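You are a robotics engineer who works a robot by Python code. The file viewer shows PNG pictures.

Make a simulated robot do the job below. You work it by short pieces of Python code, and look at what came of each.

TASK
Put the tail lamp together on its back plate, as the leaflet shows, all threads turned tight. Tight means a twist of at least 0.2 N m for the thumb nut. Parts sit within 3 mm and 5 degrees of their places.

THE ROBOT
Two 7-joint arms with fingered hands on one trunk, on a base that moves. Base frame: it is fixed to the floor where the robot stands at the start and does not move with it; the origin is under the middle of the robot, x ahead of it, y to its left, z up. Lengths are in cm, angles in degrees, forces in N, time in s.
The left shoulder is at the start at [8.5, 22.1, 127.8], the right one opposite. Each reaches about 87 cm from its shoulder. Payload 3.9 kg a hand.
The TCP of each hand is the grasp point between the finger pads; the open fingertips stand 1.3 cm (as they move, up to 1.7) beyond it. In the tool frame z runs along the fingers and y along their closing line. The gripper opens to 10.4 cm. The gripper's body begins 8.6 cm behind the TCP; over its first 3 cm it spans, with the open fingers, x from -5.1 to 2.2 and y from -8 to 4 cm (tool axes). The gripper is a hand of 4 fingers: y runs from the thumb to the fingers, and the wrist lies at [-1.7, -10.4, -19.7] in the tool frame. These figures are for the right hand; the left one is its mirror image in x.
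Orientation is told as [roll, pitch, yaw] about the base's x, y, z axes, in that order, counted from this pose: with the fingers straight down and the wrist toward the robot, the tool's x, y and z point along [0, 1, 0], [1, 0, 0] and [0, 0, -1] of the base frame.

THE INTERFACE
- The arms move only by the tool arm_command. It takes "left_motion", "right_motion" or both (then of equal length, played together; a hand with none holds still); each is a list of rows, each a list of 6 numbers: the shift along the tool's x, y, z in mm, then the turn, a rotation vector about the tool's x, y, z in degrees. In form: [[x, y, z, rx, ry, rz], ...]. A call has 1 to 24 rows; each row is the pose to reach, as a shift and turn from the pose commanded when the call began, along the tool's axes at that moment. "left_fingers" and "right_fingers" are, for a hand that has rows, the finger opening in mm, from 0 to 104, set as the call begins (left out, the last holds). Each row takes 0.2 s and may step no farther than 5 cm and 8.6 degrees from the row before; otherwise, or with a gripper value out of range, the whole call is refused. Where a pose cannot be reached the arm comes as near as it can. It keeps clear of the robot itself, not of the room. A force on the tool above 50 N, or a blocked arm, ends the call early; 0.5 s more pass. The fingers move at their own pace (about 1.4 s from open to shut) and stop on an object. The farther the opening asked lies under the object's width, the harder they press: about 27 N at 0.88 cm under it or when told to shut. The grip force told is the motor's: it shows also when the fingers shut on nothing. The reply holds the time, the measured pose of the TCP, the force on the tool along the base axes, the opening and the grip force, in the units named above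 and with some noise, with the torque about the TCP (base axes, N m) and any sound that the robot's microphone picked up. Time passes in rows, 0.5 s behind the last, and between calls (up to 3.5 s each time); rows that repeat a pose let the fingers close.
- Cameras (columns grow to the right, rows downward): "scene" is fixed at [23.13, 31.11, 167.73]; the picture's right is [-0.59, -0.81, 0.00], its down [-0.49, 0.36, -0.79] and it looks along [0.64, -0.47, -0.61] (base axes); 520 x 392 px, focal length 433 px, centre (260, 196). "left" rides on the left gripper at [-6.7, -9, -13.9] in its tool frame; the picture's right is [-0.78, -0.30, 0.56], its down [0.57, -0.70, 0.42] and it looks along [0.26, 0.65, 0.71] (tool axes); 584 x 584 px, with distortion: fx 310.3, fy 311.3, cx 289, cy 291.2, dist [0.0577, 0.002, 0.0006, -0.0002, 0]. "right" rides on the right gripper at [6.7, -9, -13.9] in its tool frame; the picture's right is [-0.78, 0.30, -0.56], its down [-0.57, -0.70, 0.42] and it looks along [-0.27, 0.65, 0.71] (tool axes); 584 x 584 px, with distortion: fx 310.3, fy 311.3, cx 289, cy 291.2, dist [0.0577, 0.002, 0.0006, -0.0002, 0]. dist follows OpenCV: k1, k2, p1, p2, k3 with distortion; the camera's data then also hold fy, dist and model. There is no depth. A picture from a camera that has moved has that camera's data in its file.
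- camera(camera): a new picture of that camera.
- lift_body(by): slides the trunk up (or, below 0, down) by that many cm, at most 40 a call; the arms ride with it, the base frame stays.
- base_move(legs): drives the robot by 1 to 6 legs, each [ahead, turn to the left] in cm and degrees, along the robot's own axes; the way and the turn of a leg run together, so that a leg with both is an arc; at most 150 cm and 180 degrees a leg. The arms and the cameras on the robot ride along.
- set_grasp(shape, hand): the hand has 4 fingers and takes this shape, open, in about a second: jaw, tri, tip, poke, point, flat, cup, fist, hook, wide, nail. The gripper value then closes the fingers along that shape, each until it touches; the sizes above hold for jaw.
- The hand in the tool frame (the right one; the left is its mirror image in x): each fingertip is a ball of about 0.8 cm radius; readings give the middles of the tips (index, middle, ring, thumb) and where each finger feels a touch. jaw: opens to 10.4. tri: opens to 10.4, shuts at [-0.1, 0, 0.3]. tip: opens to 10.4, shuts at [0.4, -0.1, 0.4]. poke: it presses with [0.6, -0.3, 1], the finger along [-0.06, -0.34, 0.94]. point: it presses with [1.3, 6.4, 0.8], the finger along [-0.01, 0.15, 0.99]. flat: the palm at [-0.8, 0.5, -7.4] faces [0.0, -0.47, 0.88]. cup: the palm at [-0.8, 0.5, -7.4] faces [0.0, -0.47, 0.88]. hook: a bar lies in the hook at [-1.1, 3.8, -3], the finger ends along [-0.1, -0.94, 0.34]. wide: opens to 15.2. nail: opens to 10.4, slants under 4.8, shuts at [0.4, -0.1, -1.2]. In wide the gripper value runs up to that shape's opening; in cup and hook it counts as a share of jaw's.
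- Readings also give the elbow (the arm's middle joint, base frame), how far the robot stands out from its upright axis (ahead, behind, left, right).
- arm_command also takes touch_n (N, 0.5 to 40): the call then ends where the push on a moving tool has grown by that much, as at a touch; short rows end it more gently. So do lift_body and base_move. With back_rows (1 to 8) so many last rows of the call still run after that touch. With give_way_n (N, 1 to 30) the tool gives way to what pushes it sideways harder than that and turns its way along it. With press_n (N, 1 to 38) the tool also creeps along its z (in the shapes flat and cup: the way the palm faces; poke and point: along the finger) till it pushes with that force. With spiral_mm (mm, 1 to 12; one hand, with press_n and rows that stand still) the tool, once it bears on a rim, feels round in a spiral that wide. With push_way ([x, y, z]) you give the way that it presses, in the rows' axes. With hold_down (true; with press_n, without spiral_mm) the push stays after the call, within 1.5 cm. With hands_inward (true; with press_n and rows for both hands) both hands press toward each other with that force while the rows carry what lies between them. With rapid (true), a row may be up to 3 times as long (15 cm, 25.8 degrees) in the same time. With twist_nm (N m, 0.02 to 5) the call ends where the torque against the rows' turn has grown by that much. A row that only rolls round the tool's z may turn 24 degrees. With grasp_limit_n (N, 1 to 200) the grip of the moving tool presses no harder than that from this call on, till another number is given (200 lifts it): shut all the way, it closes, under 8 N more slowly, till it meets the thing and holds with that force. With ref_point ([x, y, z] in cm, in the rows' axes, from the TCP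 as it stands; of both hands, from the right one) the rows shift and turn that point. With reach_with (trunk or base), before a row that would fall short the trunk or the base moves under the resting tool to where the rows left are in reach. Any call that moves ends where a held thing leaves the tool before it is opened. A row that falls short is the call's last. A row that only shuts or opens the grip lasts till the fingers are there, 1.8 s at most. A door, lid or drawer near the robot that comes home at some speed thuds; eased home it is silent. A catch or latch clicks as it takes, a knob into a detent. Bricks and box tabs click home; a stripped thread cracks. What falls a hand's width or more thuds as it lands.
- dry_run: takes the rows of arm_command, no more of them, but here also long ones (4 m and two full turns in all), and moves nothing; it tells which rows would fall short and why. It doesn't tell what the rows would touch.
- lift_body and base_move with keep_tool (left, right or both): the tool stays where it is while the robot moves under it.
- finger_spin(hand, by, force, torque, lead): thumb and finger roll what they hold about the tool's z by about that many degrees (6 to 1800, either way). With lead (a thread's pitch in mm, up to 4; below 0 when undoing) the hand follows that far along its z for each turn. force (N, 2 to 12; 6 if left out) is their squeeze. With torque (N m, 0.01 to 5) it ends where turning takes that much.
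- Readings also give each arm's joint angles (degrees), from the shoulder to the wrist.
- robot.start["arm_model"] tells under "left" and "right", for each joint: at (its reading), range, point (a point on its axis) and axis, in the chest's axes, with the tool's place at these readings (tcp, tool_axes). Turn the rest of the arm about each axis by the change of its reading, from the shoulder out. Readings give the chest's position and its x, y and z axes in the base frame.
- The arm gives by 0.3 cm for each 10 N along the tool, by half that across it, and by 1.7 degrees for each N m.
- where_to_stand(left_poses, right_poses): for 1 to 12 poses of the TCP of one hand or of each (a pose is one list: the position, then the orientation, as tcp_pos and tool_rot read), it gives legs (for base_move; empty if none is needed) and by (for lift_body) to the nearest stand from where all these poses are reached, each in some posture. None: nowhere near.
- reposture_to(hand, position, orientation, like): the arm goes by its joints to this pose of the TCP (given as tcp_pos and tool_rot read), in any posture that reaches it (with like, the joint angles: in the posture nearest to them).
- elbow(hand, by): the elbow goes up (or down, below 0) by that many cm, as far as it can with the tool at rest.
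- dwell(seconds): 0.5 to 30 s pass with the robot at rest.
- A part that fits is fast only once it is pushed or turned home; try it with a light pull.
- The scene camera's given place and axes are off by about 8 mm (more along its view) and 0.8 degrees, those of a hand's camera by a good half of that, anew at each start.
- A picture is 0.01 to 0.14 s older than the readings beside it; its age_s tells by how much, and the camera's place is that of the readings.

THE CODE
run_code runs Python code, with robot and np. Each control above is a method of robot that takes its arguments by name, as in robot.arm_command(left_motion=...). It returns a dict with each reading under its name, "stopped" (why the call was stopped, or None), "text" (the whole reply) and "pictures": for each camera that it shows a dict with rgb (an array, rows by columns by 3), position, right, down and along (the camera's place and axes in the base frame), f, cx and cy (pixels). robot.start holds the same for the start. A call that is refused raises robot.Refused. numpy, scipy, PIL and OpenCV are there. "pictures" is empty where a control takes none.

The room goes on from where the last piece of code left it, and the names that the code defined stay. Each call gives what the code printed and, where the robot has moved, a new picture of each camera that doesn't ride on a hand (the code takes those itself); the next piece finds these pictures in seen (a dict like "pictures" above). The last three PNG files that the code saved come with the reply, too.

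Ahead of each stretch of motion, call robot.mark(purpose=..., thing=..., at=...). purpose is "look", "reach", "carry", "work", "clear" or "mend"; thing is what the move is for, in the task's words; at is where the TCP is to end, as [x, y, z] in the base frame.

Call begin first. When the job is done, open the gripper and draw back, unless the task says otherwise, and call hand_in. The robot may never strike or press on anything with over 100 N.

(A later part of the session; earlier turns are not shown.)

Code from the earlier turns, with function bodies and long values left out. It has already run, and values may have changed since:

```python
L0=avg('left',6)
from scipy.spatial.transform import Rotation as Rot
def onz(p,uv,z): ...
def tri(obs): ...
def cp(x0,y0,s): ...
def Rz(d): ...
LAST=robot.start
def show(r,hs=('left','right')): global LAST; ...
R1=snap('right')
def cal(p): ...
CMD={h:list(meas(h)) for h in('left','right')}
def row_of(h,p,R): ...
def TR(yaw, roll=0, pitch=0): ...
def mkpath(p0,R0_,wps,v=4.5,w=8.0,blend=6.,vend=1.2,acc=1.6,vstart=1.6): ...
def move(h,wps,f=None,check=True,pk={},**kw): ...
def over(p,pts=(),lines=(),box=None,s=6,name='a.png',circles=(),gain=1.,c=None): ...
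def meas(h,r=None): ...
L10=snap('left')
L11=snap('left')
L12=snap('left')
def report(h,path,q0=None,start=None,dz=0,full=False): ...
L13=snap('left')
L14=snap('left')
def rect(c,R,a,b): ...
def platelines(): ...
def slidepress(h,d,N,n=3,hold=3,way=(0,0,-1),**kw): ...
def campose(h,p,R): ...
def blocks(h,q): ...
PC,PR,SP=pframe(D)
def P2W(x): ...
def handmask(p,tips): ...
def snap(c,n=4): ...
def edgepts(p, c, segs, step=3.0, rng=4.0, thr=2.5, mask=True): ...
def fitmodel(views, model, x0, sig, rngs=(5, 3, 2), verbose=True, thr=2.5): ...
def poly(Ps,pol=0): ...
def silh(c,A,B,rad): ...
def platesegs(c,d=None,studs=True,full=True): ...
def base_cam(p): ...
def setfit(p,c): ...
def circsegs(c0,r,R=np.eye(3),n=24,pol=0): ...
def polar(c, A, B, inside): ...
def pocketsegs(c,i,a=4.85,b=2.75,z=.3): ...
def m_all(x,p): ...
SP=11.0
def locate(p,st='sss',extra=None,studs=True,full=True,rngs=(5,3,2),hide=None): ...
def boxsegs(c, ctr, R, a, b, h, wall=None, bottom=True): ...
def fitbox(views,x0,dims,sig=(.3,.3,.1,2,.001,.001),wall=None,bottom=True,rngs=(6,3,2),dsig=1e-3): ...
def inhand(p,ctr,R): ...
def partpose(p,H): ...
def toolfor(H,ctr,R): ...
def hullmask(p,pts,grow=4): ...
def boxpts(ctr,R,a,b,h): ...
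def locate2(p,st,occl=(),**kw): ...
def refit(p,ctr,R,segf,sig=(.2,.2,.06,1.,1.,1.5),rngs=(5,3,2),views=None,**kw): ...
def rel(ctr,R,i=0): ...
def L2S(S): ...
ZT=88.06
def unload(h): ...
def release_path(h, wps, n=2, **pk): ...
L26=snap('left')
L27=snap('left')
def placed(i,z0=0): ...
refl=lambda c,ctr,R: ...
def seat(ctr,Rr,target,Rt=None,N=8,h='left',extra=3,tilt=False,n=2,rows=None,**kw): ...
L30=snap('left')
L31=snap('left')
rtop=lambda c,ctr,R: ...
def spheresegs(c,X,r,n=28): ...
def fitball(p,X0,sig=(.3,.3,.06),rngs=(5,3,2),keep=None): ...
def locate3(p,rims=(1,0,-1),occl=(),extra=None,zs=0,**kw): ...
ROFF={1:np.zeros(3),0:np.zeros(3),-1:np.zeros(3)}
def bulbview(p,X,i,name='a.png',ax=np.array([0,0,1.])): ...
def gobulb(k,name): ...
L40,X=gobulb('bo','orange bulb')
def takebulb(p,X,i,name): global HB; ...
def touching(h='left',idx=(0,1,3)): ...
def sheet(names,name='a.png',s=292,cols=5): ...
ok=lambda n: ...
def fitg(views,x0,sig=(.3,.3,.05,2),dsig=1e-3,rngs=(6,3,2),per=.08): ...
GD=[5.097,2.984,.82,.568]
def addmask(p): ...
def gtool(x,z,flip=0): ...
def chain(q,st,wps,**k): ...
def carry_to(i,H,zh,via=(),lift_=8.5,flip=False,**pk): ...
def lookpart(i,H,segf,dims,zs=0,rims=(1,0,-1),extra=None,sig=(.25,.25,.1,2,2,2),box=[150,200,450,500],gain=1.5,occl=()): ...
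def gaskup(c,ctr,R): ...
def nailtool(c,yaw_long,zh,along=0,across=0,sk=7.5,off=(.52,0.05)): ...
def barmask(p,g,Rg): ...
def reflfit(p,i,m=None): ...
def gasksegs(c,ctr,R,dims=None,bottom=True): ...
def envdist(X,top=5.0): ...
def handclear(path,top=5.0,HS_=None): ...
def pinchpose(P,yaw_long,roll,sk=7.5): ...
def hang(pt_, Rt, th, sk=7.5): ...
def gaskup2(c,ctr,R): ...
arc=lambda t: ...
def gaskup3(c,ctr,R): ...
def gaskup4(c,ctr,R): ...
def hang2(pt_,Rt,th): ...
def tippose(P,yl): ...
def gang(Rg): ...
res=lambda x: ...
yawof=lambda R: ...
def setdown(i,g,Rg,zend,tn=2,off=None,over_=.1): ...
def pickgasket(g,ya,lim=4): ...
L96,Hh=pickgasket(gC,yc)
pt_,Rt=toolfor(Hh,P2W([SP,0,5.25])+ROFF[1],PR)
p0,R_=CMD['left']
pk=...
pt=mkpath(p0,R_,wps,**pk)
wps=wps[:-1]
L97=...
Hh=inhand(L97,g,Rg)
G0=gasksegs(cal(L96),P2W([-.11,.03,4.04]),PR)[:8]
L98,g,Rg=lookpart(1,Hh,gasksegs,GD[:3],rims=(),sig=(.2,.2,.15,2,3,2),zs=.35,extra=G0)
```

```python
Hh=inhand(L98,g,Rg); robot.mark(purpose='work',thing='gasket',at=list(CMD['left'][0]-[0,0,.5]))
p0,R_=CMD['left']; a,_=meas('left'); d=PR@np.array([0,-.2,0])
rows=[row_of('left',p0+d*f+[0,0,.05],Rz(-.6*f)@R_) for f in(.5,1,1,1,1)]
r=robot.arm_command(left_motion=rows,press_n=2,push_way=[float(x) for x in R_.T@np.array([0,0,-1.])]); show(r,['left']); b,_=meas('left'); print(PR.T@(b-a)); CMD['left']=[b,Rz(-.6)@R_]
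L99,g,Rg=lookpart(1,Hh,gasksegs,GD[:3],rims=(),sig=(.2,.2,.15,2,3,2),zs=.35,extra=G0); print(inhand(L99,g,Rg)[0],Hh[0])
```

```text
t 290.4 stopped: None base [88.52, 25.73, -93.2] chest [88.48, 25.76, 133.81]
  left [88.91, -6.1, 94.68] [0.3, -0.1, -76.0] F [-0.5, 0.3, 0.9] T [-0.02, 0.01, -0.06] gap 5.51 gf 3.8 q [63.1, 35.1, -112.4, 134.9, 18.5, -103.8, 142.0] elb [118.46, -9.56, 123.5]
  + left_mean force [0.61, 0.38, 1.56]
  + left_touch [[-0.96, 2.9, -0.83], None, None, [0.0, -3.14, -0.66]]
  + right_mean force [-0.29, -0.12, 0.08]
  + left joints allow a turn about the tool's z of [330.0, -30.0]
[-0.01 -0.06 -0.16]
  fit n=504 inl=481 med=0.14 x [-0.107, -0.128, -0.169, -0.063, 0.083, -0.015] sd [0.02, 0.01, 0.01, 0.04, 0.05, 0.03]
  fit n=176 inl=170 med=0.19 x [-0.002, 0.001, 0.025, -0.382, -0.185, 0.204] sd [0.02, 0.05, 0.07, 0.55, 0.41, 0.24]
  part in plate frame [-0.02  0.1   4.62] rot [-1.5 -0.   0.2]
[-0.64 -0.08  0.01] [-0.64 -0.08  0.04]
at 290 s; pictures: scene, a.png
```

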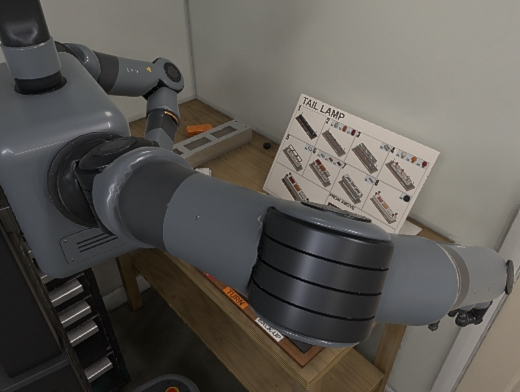

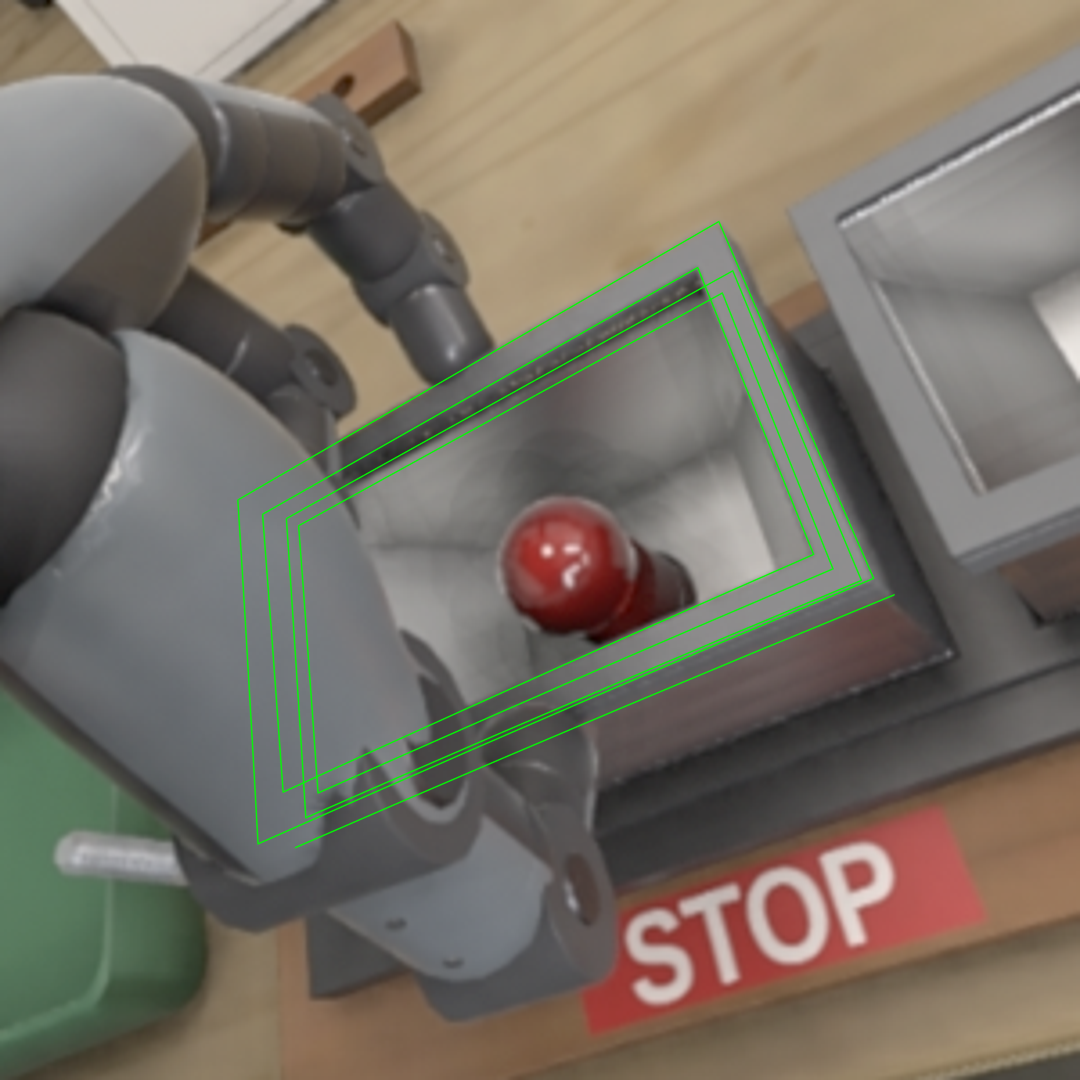

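```python
Hh=inhand(L99,g,Rg)
r=slidepress('left',PR@np.array([0,-.16,0]),2,n=2,hold=3)
L100,g,Rg=lookpart(1,Hh,gasksegs,GD[:3],rims=(),sig=(.2,.2,.15,2,3,2),zs=.35,extra=G0); print(inhand(L100,g,Rg)[0],Hh[0])
```

```text
t 291.6 stopped: None base [88.52, 25.73, -93.2] chest [88.47, 25.74, 133.81]
  left [88.89, -6.36, 94.48] [0.3, 0.0, -76.0] F [0.0, 0.2, 1.1] T [0.02, -0.04, -0.01] gap 5.51 gf 3.9 q [63.1, 35.2, -112.3, 134.7, 18.5, -103.4, 141.8] elb [118.98, -9.48, 123.55]
  + left_mean force [0.28, 0.51, 0.91]
  + left_touch [[-0.96, 2.86, -0.81], None, None, [-0.05, -3.0, -0.71]]
  + right_mean force [-0.07, -0.1, 0.17]
  + left joints allow a turn about the tool's z of [330.0, -30.0]
  moved [ 0.04 -0.19 -0.02] now [88.88 -6.26 94.51]
  fit n=515 inl=486 med=0.13 x [-0.038, -0.103, -0.125, -0.094, 0.067, -0.094] sd [0.02, 0.01, 0.01, 0.04, 0.05, 0.03]
  fit n=176 inl=172 med=0.16 x [0.044, -0.042, -0.149, 0.782, -1.893, -0.001] sd [0.02, 0.04, 0.07, 0.5, 0.41, 0.23]
  part in plate frame [ 0.01 -0.13  4.37] rot [-0.8 -2.   0.2]
[-0.61 -0.03  0.16] [-0.64 -0.08  0.01]
at 292 s; pictures: scene, a.png
```

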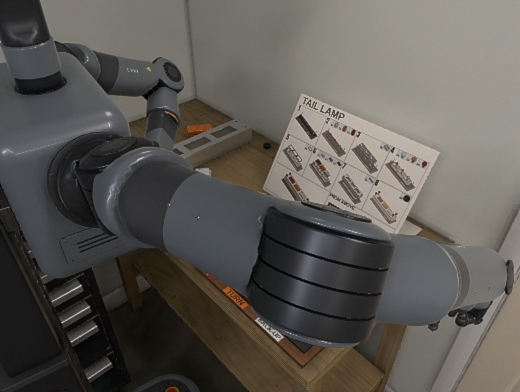

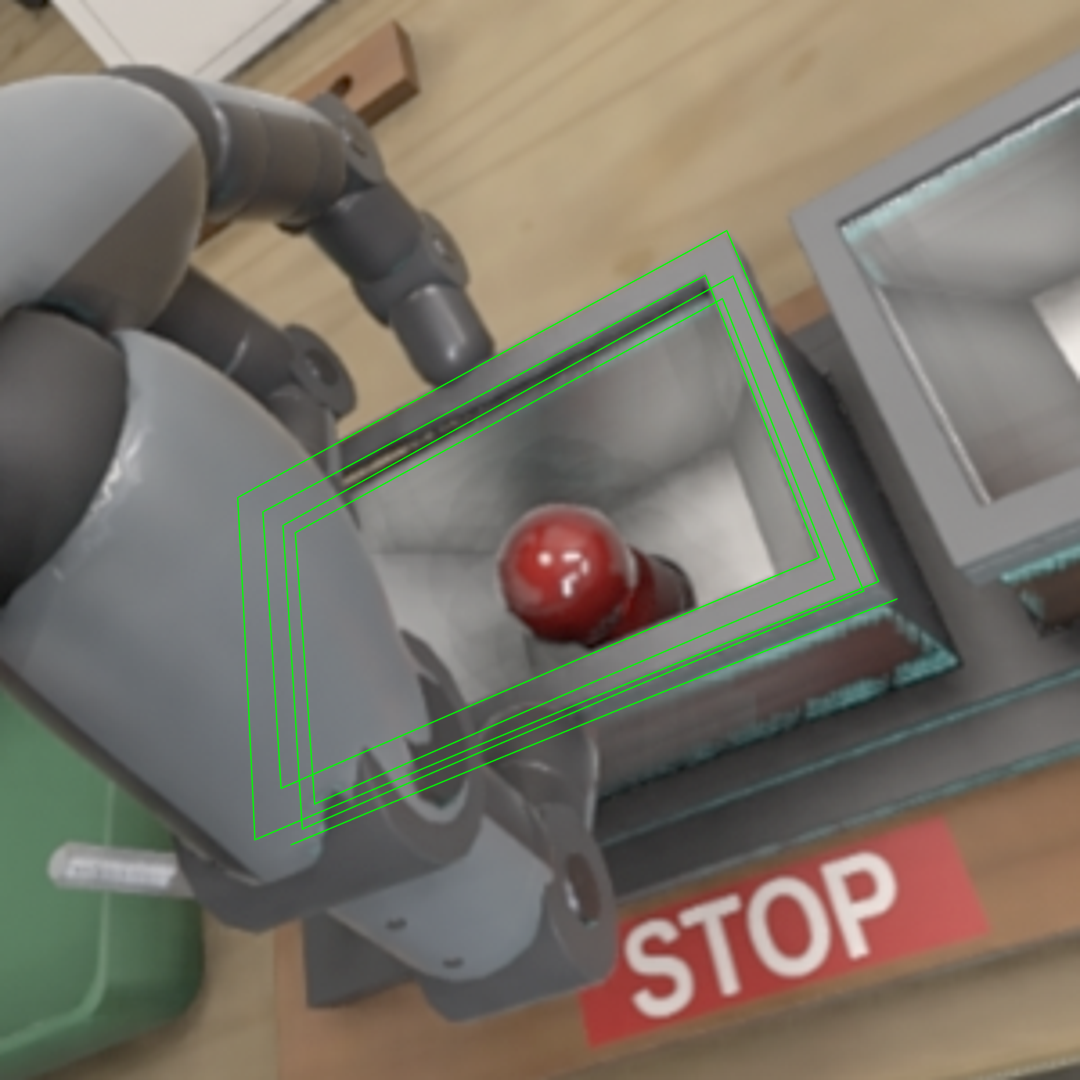

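```python
Hh=inhand(L100,g,Rg)
r=slidepress('left',PR@np.array([.16,.08,0]),2.5,n=2,hold=3)
L101,g,Rg=lookpart(1,Hh,gasksegs,GD[:3],rims=(),sig=(.2,.2,.15,2,3,2),zs=.35,extra=G0); print(inhand(L101,g,Rg)[0],Hh[0])
```

```text
t 292.8 stopped: None base [88.52, 25.73, -93.2] chest [88.47, 25.73, 133.82]
  left [89.04, -6.19, 94.05] [0.3, 0.0, -76.0] F [-1.2, 0.2, 0.4] T [-0.01, -0.02, -0.01] gap 5.51 gf 4.4 q [62.8, 35.2, -112.7, 134.4, 18.0, -103.2, 141.9] elb [118.42, -9.43, 123.48]
  + left_mean force [-0.29, 0.08, 0.14]
  + left_touch [[-1.02, 2.85, -0.78], None, None, [-0.08, -3.06, -0.74]]
  + right_mean force [-0.02, 0.09, -0.01]
  + left joints allow a turn about the tool's z of [340.0, -30.0]
  moved [-0.02 -0.02 -0.3 ] now [88.86 -6.28 94.21]
  fit n=527 inl=499 med=0.13 x [-0.135, 0.061, -0.096, -0.073, 0.051, -0.069] sd [0.01, 0.01, 0.01, 0.04, 0.05, 0.03]
  fit n=188 inl=178 med=0.13 x [-0.065, 0.052, 0.136, 0.737, 2.213, -0.269] sd [0.02, 0.04, 0.06, 0.45, 0.38, 0.22]
  part in plate frame [0.1  0.   4.17] rot [ 0.2  0.1 -0.1]
[-0.66 -0.1   0.02] [-0.61 -0.03  0.16]
at 293 s; pictures: scene, a.png
```

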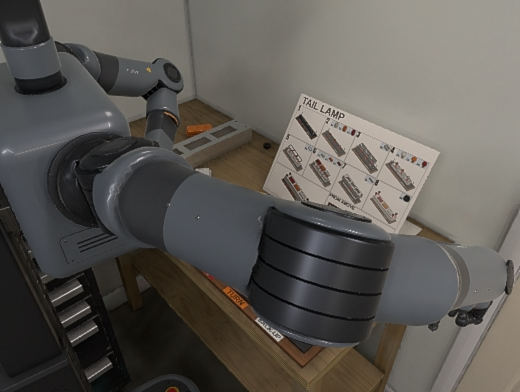

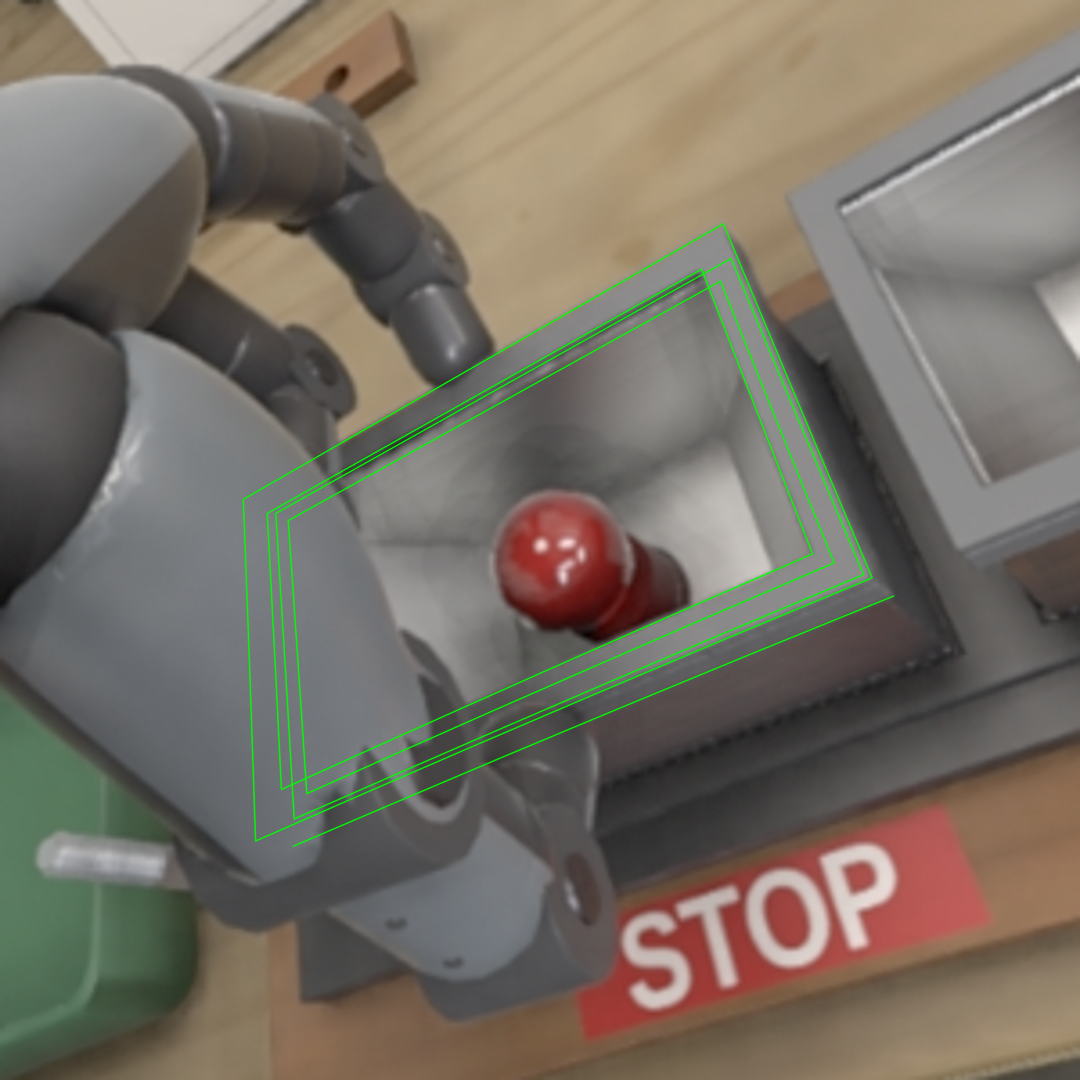

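```python
over(L12,box=[140,430,330,584],s=6,gain=2.,name='a.png');
over(L27,box=[90,390,280,530],s=6,gain=1.3,name='b.png');
over(L31,box=[300,30,460,180],s=7,gain=2,name='c.png');
```

```text
at 293 s; pictures: a.png, b.png, c.png
```

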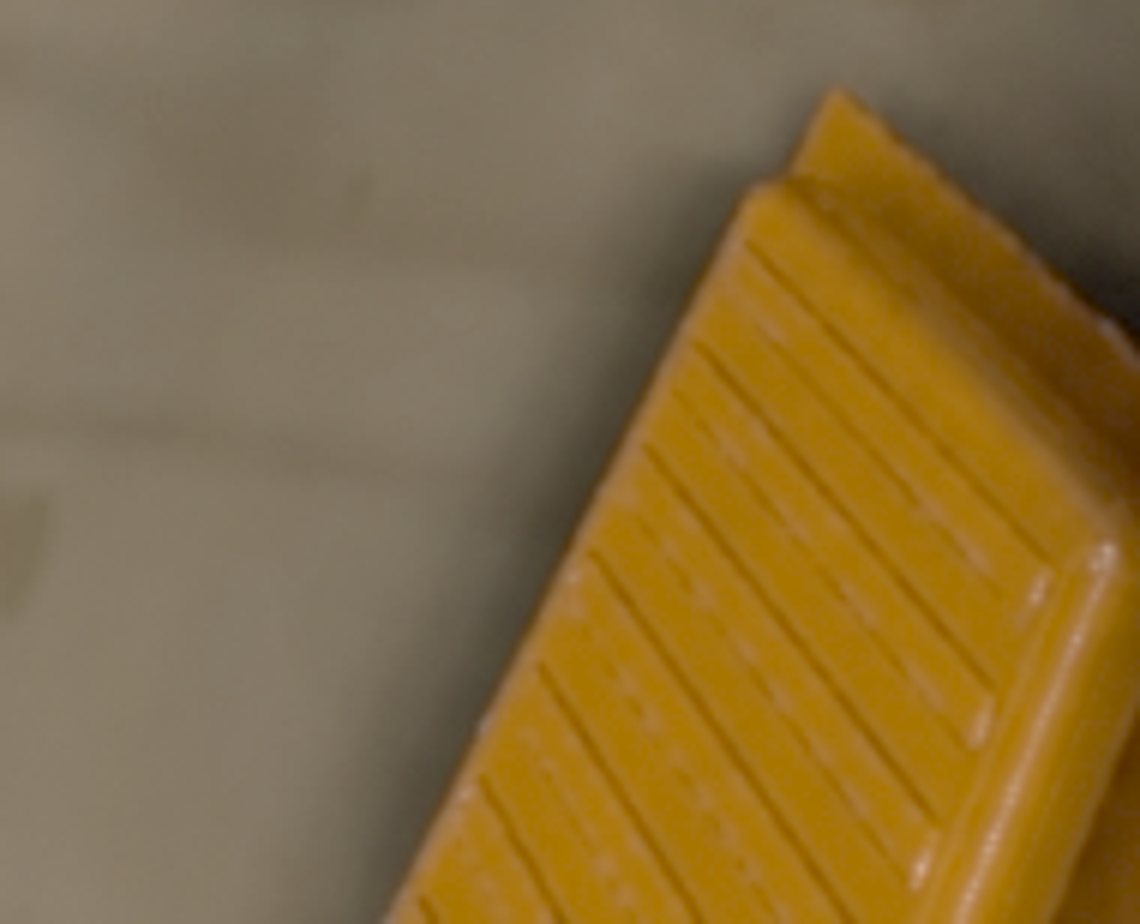

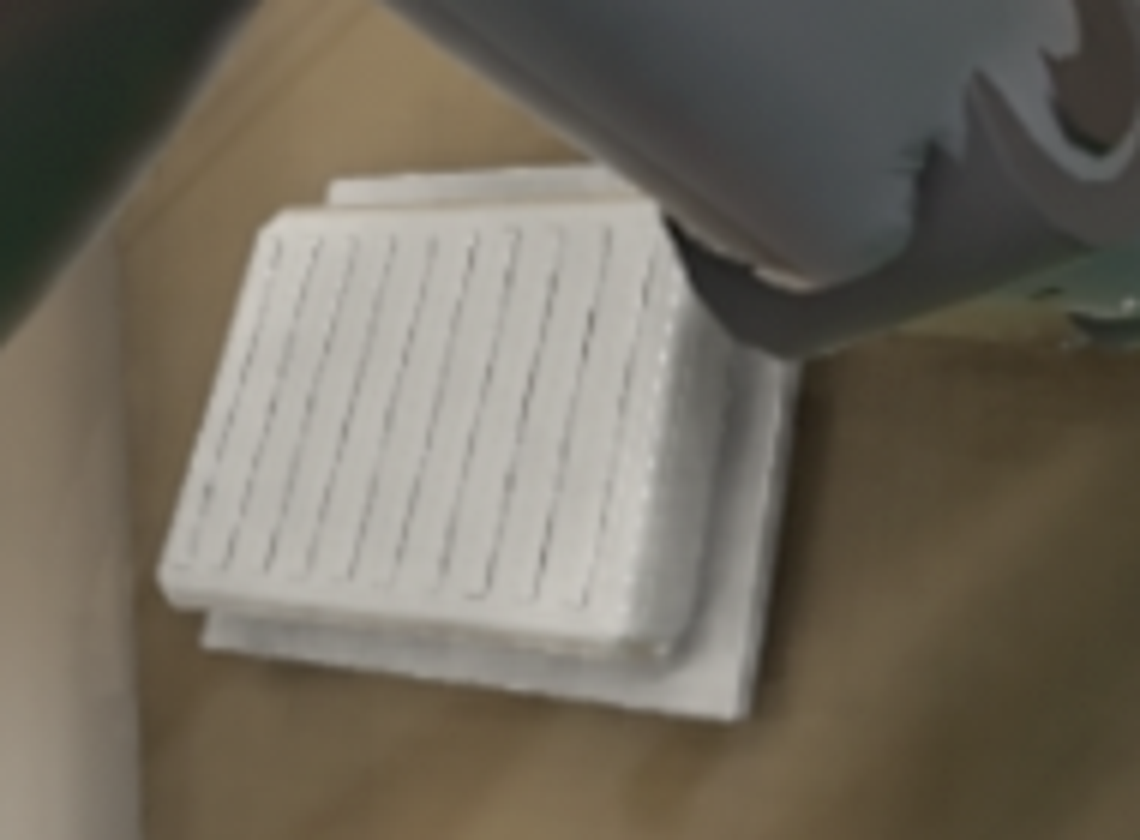

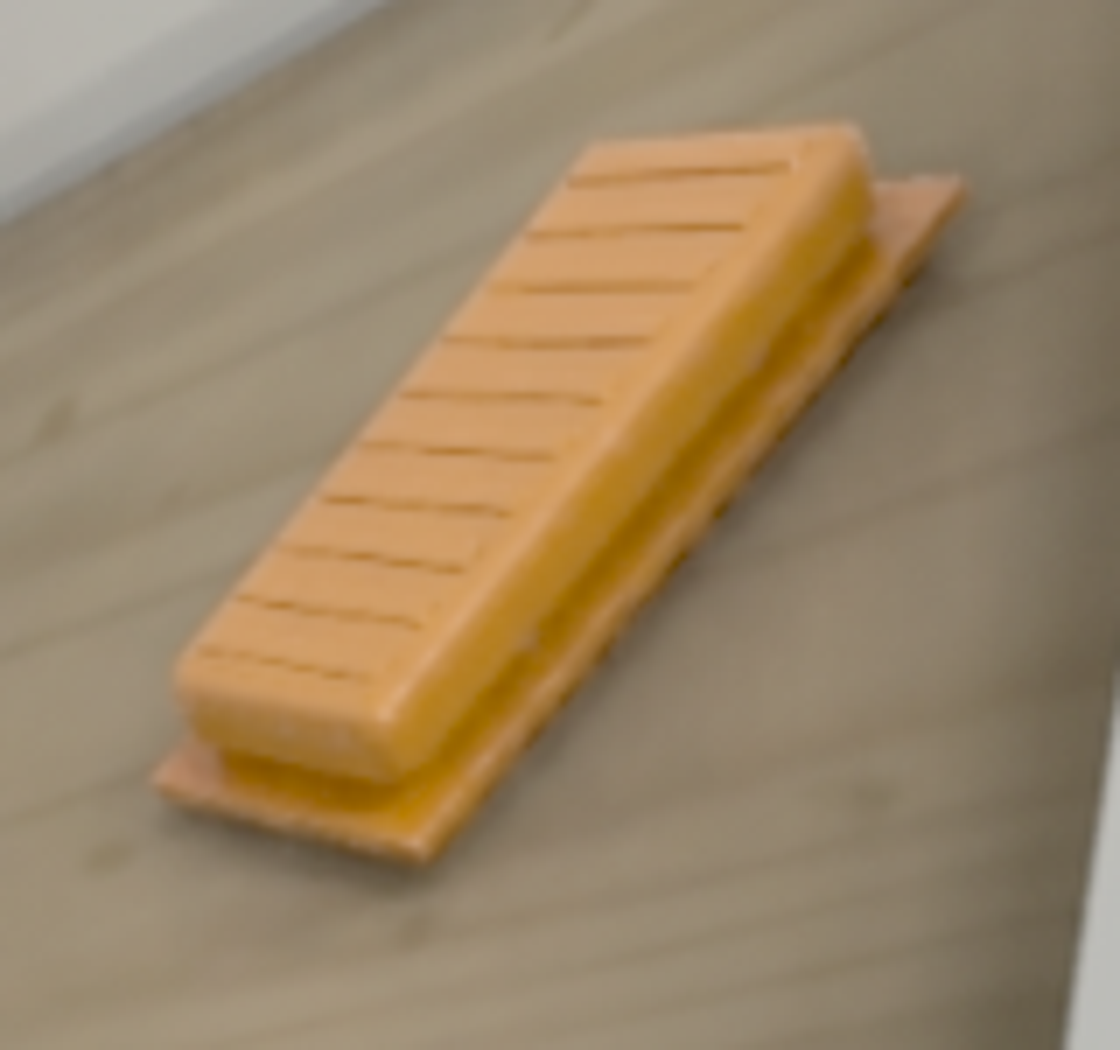

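```python
f31=cp(300,30,7); f12=cp(140,430,6); f27=cp(90,390,6)
X,e=tri([(cal(L31),f31(963,177)),(cal(L12),f12(838,87))]); print(X,e,X[2]-ZT)
for z in(.3,.5,.7):
    cs=np.array([onz(cal(L31),f31(*u),ZT+z) for u in [(963,177),(422,850),(152,777)]]); print(z,cs[:,:2].round(2).tolist(),np.linalg.norm(np.diff(cs,axis=0),axis=1))
    cs=np.array([onz(cal(L27),f27(*u),ZT+z) for u in [(330,180),(203,645),(738,716)]]); print(z,cs[:,:2].round(2).tolist(),np.linalg.norm(np.diff(cs,axis=0),axis=1))
over(L12,box=[200,430,400,584],s=6,gain=2.,name='a.png');
over(L14,box=[380,470,584,584],s=5,gain=1.3,name='b.png');
over(L40,box=[480,490,584,584],s=9,gain=1.3,name='c.png');
```

```text
[144.57 -38.51  88.92] [[-21.2, -8.3], [38.3, 11.5]] 0.8636732825743252
0.3 [[142.66, -37.22], [146.66, -28.29], [151.78, -30.81]] [9.79 5.7 ]
0.3 [[123.84, -24.57], [126.59, -19.76], [118.1, -14.69]] [5.54 9.89]
0.5 [[142.54, -36.89], [146.5, -28.05], [151.55, -30.55]] [9.68 5.64]
0.5 [[123.59, -24.38], [126.31, -19.62], [117.91, -14.61]] [5.48 9.78]
0.7 [[142.42, -36.55], [146.33, -27.82], [151.33, -30.29]] [9.57 5.57]
0.7 [[123.34, -24.19], [126.03, -19.49], [117.73, -14.53]] [5.42 9.67]
at 293 s; pictures: a.png, b.png, c.png
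```

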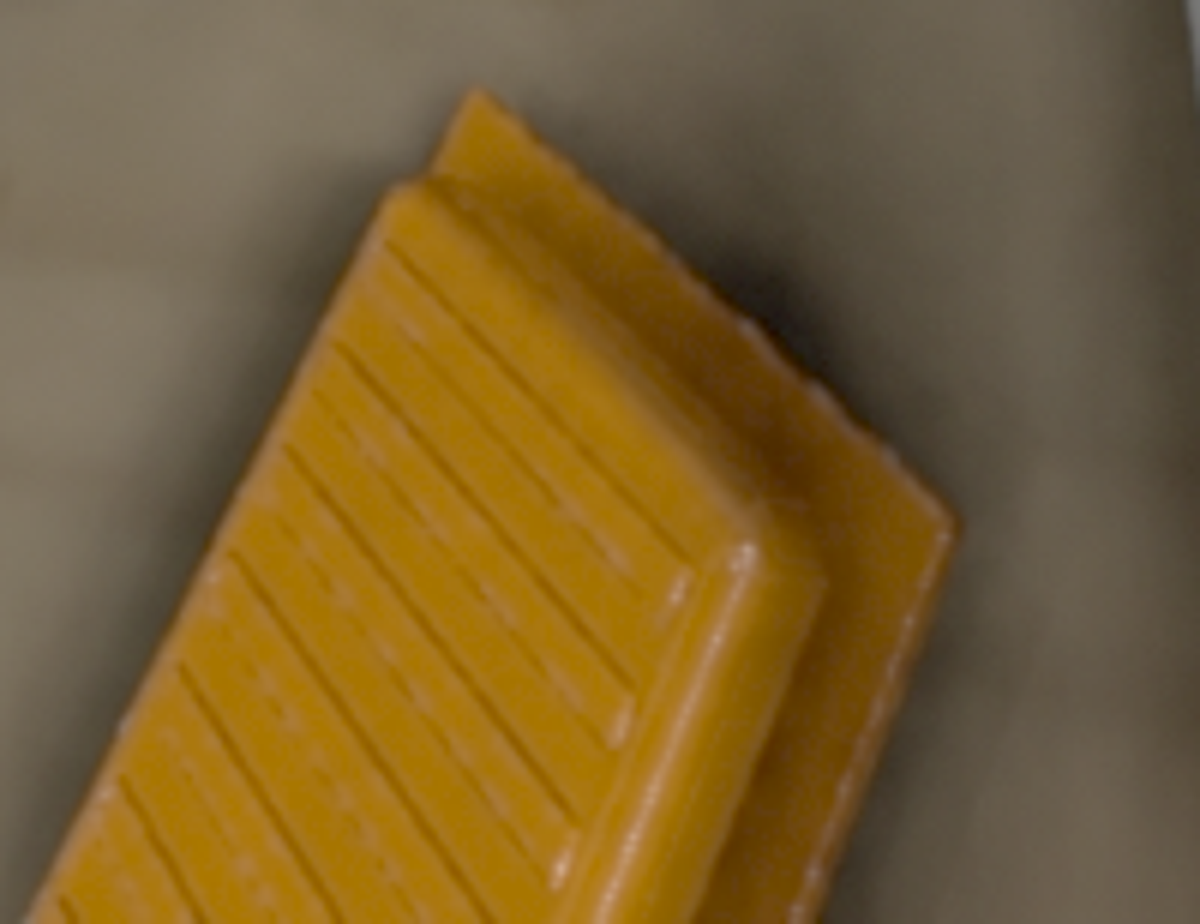

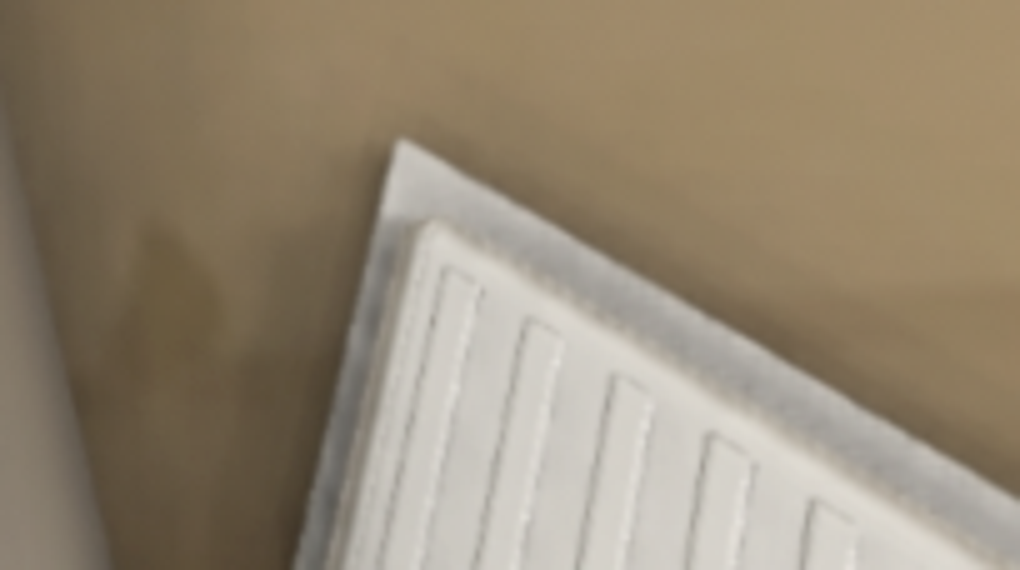

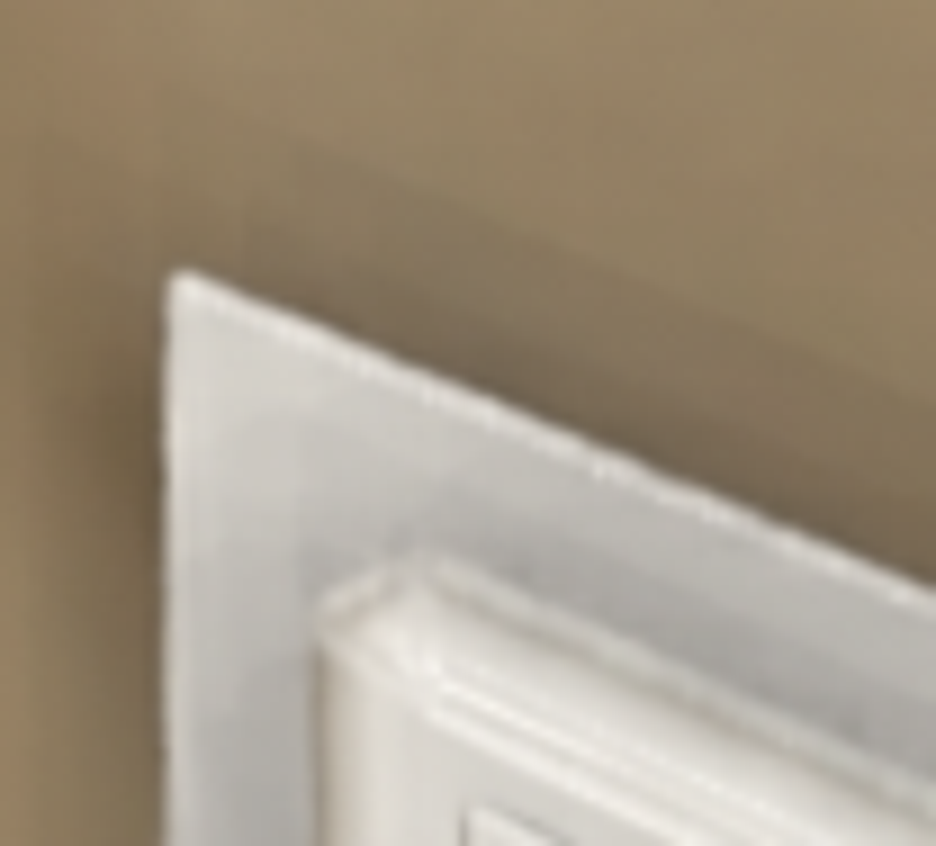

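```python
LD=[4.8,2.7,.7,.2,4.1,2.0,2.0]  # flange a,b,top z,thickness; block a,b,top z
def lenssegs(c,ctr,R,dims=None,cl=None):
    a,b,zf,t,a2,b2,hh=LD if dims is None else dims
    W=lambda x,y,z: ctr+R@np.array([x,y,z]); cl=R.T@(c['position']-ctr) if cl is None else cl; S=[]
    cs=[(1,1),(-1,1),(-1,-1),(1,-1)]; nrm=[(0,1),(-1,0),(0,-1),(1,0)]
    for i in range(4):
        j=(i+1)%4; n=np.array(nrm[i]); dist=cl[:2]@n-(abs(n[0])*LD[0]+abs(n[1])*LD[1]); dz=cl[2]-LD[2]
        # flange edge: hidden behind the block when the view is too flat
        hidden=-dist/dz>(LD[0]-LD[4]+.1)/(LD[6]-LD[2])
        z=zf-t if dist>0 else zf
        if not hidden: S.append((W(cs[i][0]*a,cs[i][1]*b,z),W(cs[j][0]*a,cs[j][1]*b,z)))
        if dist<-1.5:
            k=lambda q:(q[0]*(a2-.3*abs(n[1])),q[1]*(b2-.3*abs(n[0])),hh)
            S.append((W(*k(cs[i])),W(*k(cs[j]))))
    return S
def fitlens(views,x0,dsig=1e-3,rngs=(6,4,3,2),per=.08,sig=(.4,.4,.03,3)):
    cls=[Rz(x0[3]).T@(cal(p)['position']-np.array(x0[:3])) for p in views]
    def mdl(x,p):
        k=[i for i,v in enumerate(views) if v is p][0]; c=cal(p); return c,lenssegs(c,x[:3]+x[11+3*k:14+3*k],Rz(x[3]),x[4:11],cls[k])
    x,sd=fitmodel(views,mdl,np.r_[x0,LD,np.zeros(3*len(views))],np.r_[sig,np.ones(7)*dsig,np.ones(3*len(views))*per],rngs=rngs,verbose=False); print(x[:11].round(2),sd[:11].round(2)); return x,mdl
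for p in(L10,L11,L12,L13,L30,L31,L26,L27,L14,L40): addmask(p)
x,mdl=fitlens([L10,L12,L13,L30,L31],[146.9,-33.4,ZT,65.8],dsig=.15); xO=x[:4].copy()
over(L31,lines=L2S(mdl(x,L31)[1]),box=[300,30,460,180],s=6,gain=2,name='a.png');over(L13,lines=L2S(mdl(x,L13)[1]),box=[220,430,420,584],s=5,gain=2,name='b.png');
x,mdl=fitlens([L26,L27,L14,L40],[120.5,-19.4,ZT,-30.5],dsig=.15); xW=x[:4].copy()
over(L27,lines=L2S(mdl(x,L27)[1]),box=[90,390,280,530],s=6,gain=1.3,name='c.png');
```

```text
[146.88 -33.45  88.05  64.67   4.77   2.67   0.66   0.22   4.17   2.09   1.87] [0.06 0.05 0.03 0.11 0.04 0.03 0.11 0.11 0.07 0.04 0.08]
[120.53 -19.26  88.06 -30.96   4.83   2.71   0.73   0.19   4.14   2.04   2.02] [0.06 0.04 0.03 0.09 0.05 0.02 0.11 0.11 0.06 0.01 0.08]
at 293 s; pictures: a.png, b.png, c.png
```

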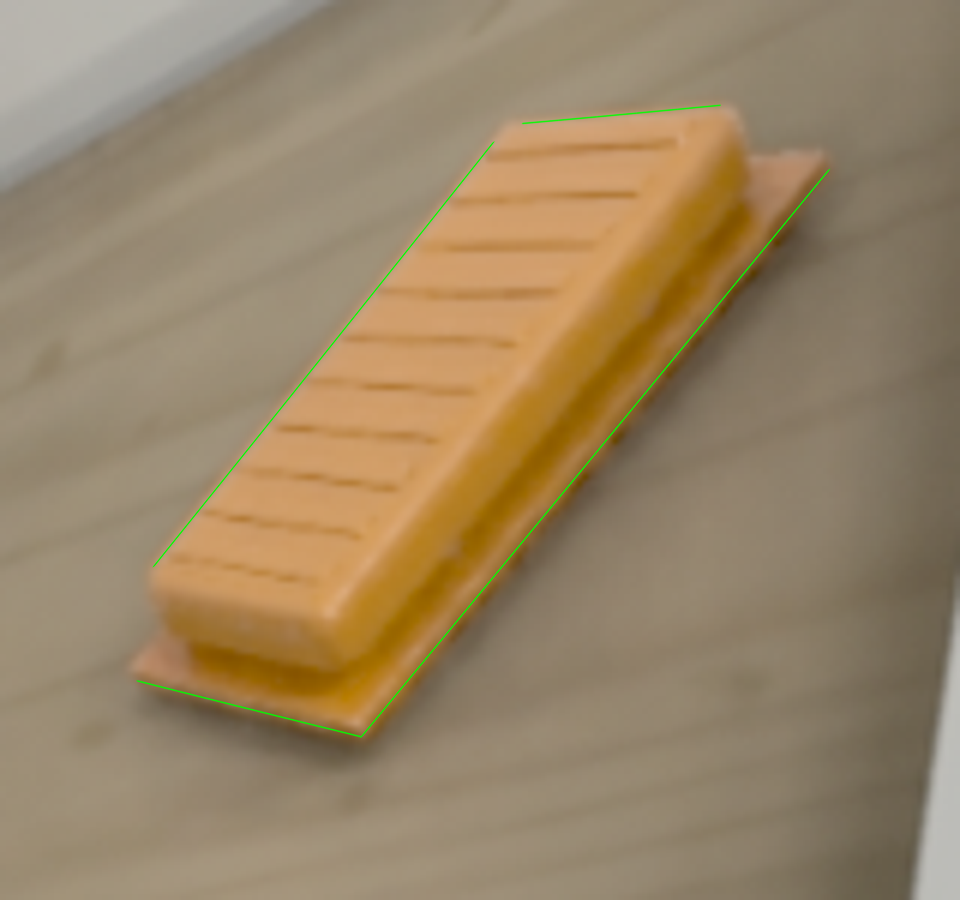

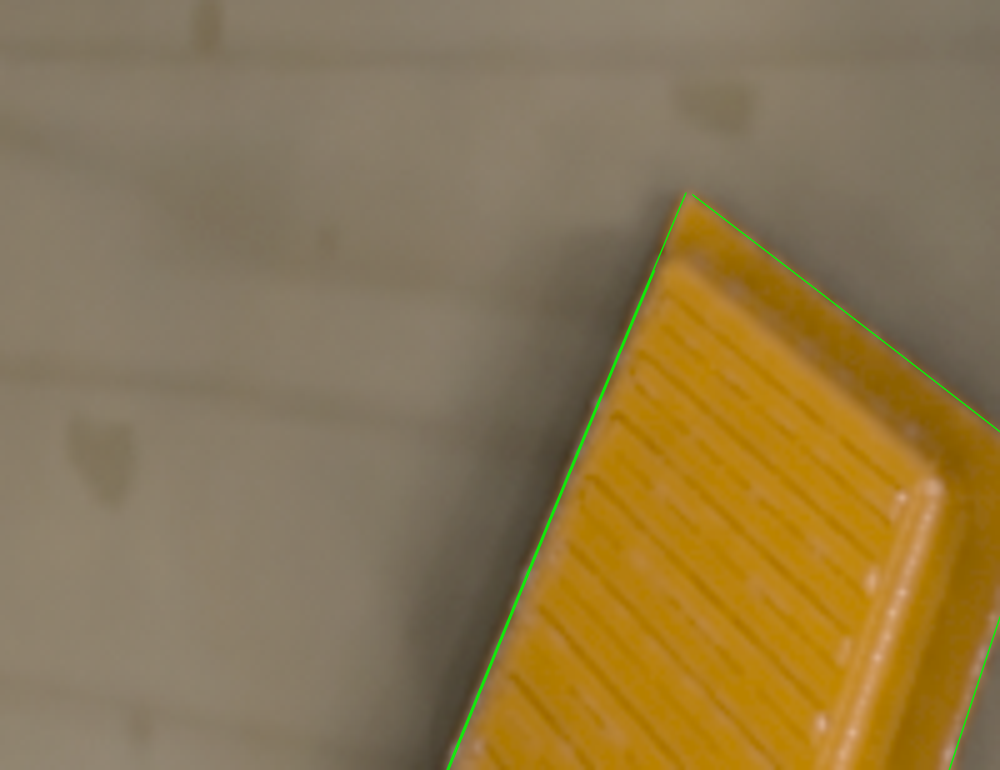

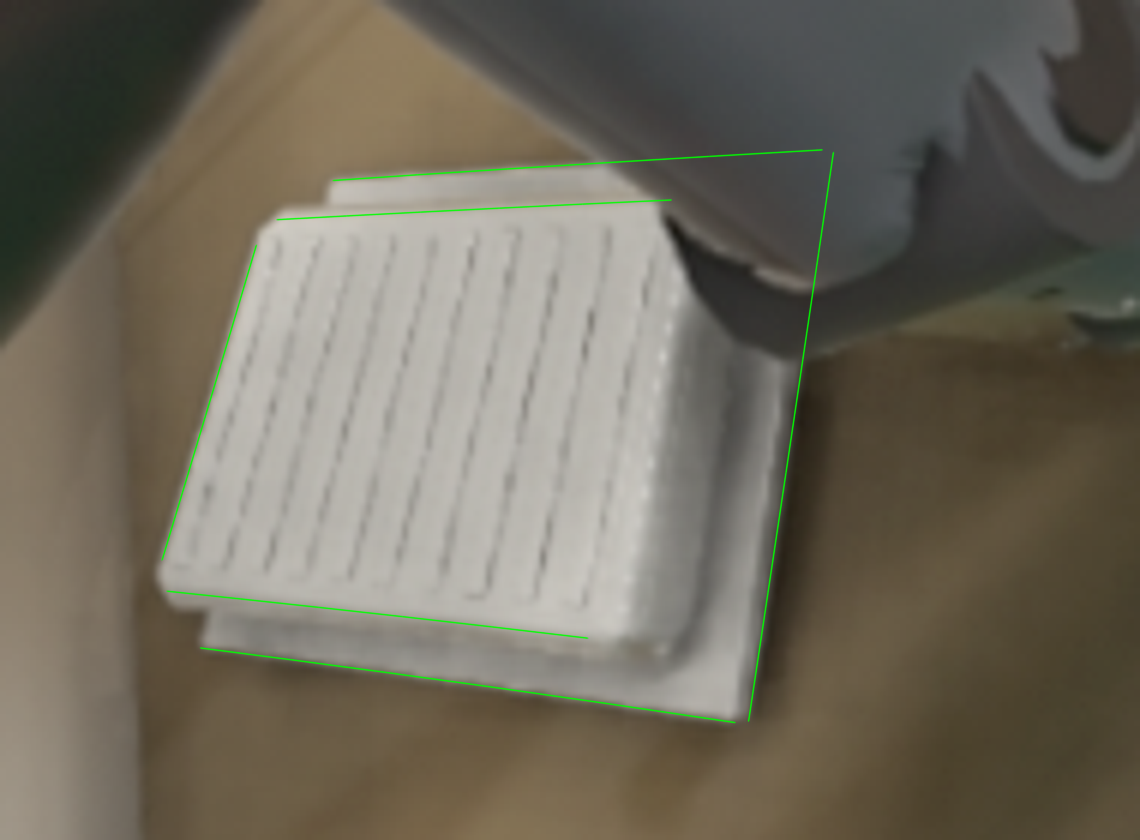

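```python
LD=[4.8,2.69,.7,.2,4.15,2.06,1.95]
addmask(L0); L0['cam']='left'
ims=[]
for p,n in((R1,'a'),(L0,'b')):
    over(p,lines=[rect(np.array([132,1.5,ZT+.7]),Rz(3),4.8,2.7),rect(np.array([132,1.5,ZT+1.95]),Rz(3),4.15,2.06)],s=8,gain=1.5,name=n+'.png')
PINL=np.array([-.5,-.15,-.95])
def lenspose(g,yl,pitch=0):
    R=Rot.from_rotvec(np.radians(pitch)*(Rz(yl)@[1,0,0])).as_matrix()@TR(yl-90+9); return np.r_[g[:2],ZT+1.45]-R@PINL,R
q=LAST['left_joint angles']; st=CMD['left']
for x,i in((xW,-1),(xO,0),([132,1.5,0,3],1)):
    gp=lenspose(np.array(x[:3]),x[3]); pl=(P2W([SP*i+.5,0,4.9]),TR(-74.5))
    via=(np.array([104,-19,100.]),TR(-85))
    pt=mkpath(*st,[(st[0]+[0,0,3.5],st[1]),via,(gp[0]+[0,0,9],gp[1]),gp]); q=report('left',pt,q0=q,start=st)
    pt=mkpath(*gp,[(gp[0]+[0,0,10],gp[1]),via,(P2W([SP*i+2,-8,8.3]),pl[1]),(pl[0]+[0,0,2.5],pl[1]),pl]); q=report('left',pt,q0=q,start=gp); st=pl
```

```text
left rows 13 link-axis dist {'chest': 32.2, 'studs': 20.6, 'bench': 14.7, 'leaf': 34.4} min elbow z 124.0 ikerr 0.9 margins [ 97  43  26   1 122  10  30] end q [ 33  92 -89 104 -41  -6 124] elb [138.   9. 134.]
left rows 18 link-axis dist {'chest': 33.1, 'studs': 21.1, 'bench': 16.3, 'leaf': 35.0} min elbow z 124.8 ikerr 0.0 margins [ 91  18  23   3 118  14  31] end q [  75   -4 -100   94   44  -98  140] elb [ 98.  -9. 125.]
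left rows 24 link-axis dist {'chest': 39.8, 'studs': 22.4, 'bench': 14.7, 'leaf': 30.5} min elbow z 125.4 ikerr 0.0 margins [ 90  19  25   3 103  12  31] end q [  64   69 -119   68   60  -41  122] elb [132.  -3. 132.]
left rows 22 link-axis dist {'chest': 39.9, 'studs': 22.2, 'bench': 16.3, 'leaf': 30.7} min elbow z 125.8 ikerr 0.0 margins [ 90  36  25   3 103  12  24] end q [  74   13 -106  118   38 -101  147] elb [106. -12. 126.]
left rows 19 link-axis dist {'chest': 15.4, 'studs': 22.4, 'bench': 16.2, 'leaf': 35.8} min elbow z 126.4 ikerr 5.2 margins [88  3  1  1 90 11  2] end q [  58  111 -146  115  -68  -35  169] elb [138.  16. 142.]
left rows 18 link-axis dist {'chest': 16.6, 'studs': 19.8, 'bench': 17.6, 'leaf': 36.7} min elbow z 121.8 ikerr 7.8 margins [104   9   2   1  89   7   4] end q [  58   35 -109  134   16 -106  139] elb [119.  -9. 122.]
at 293 s; pictures: a.png, b.png
```

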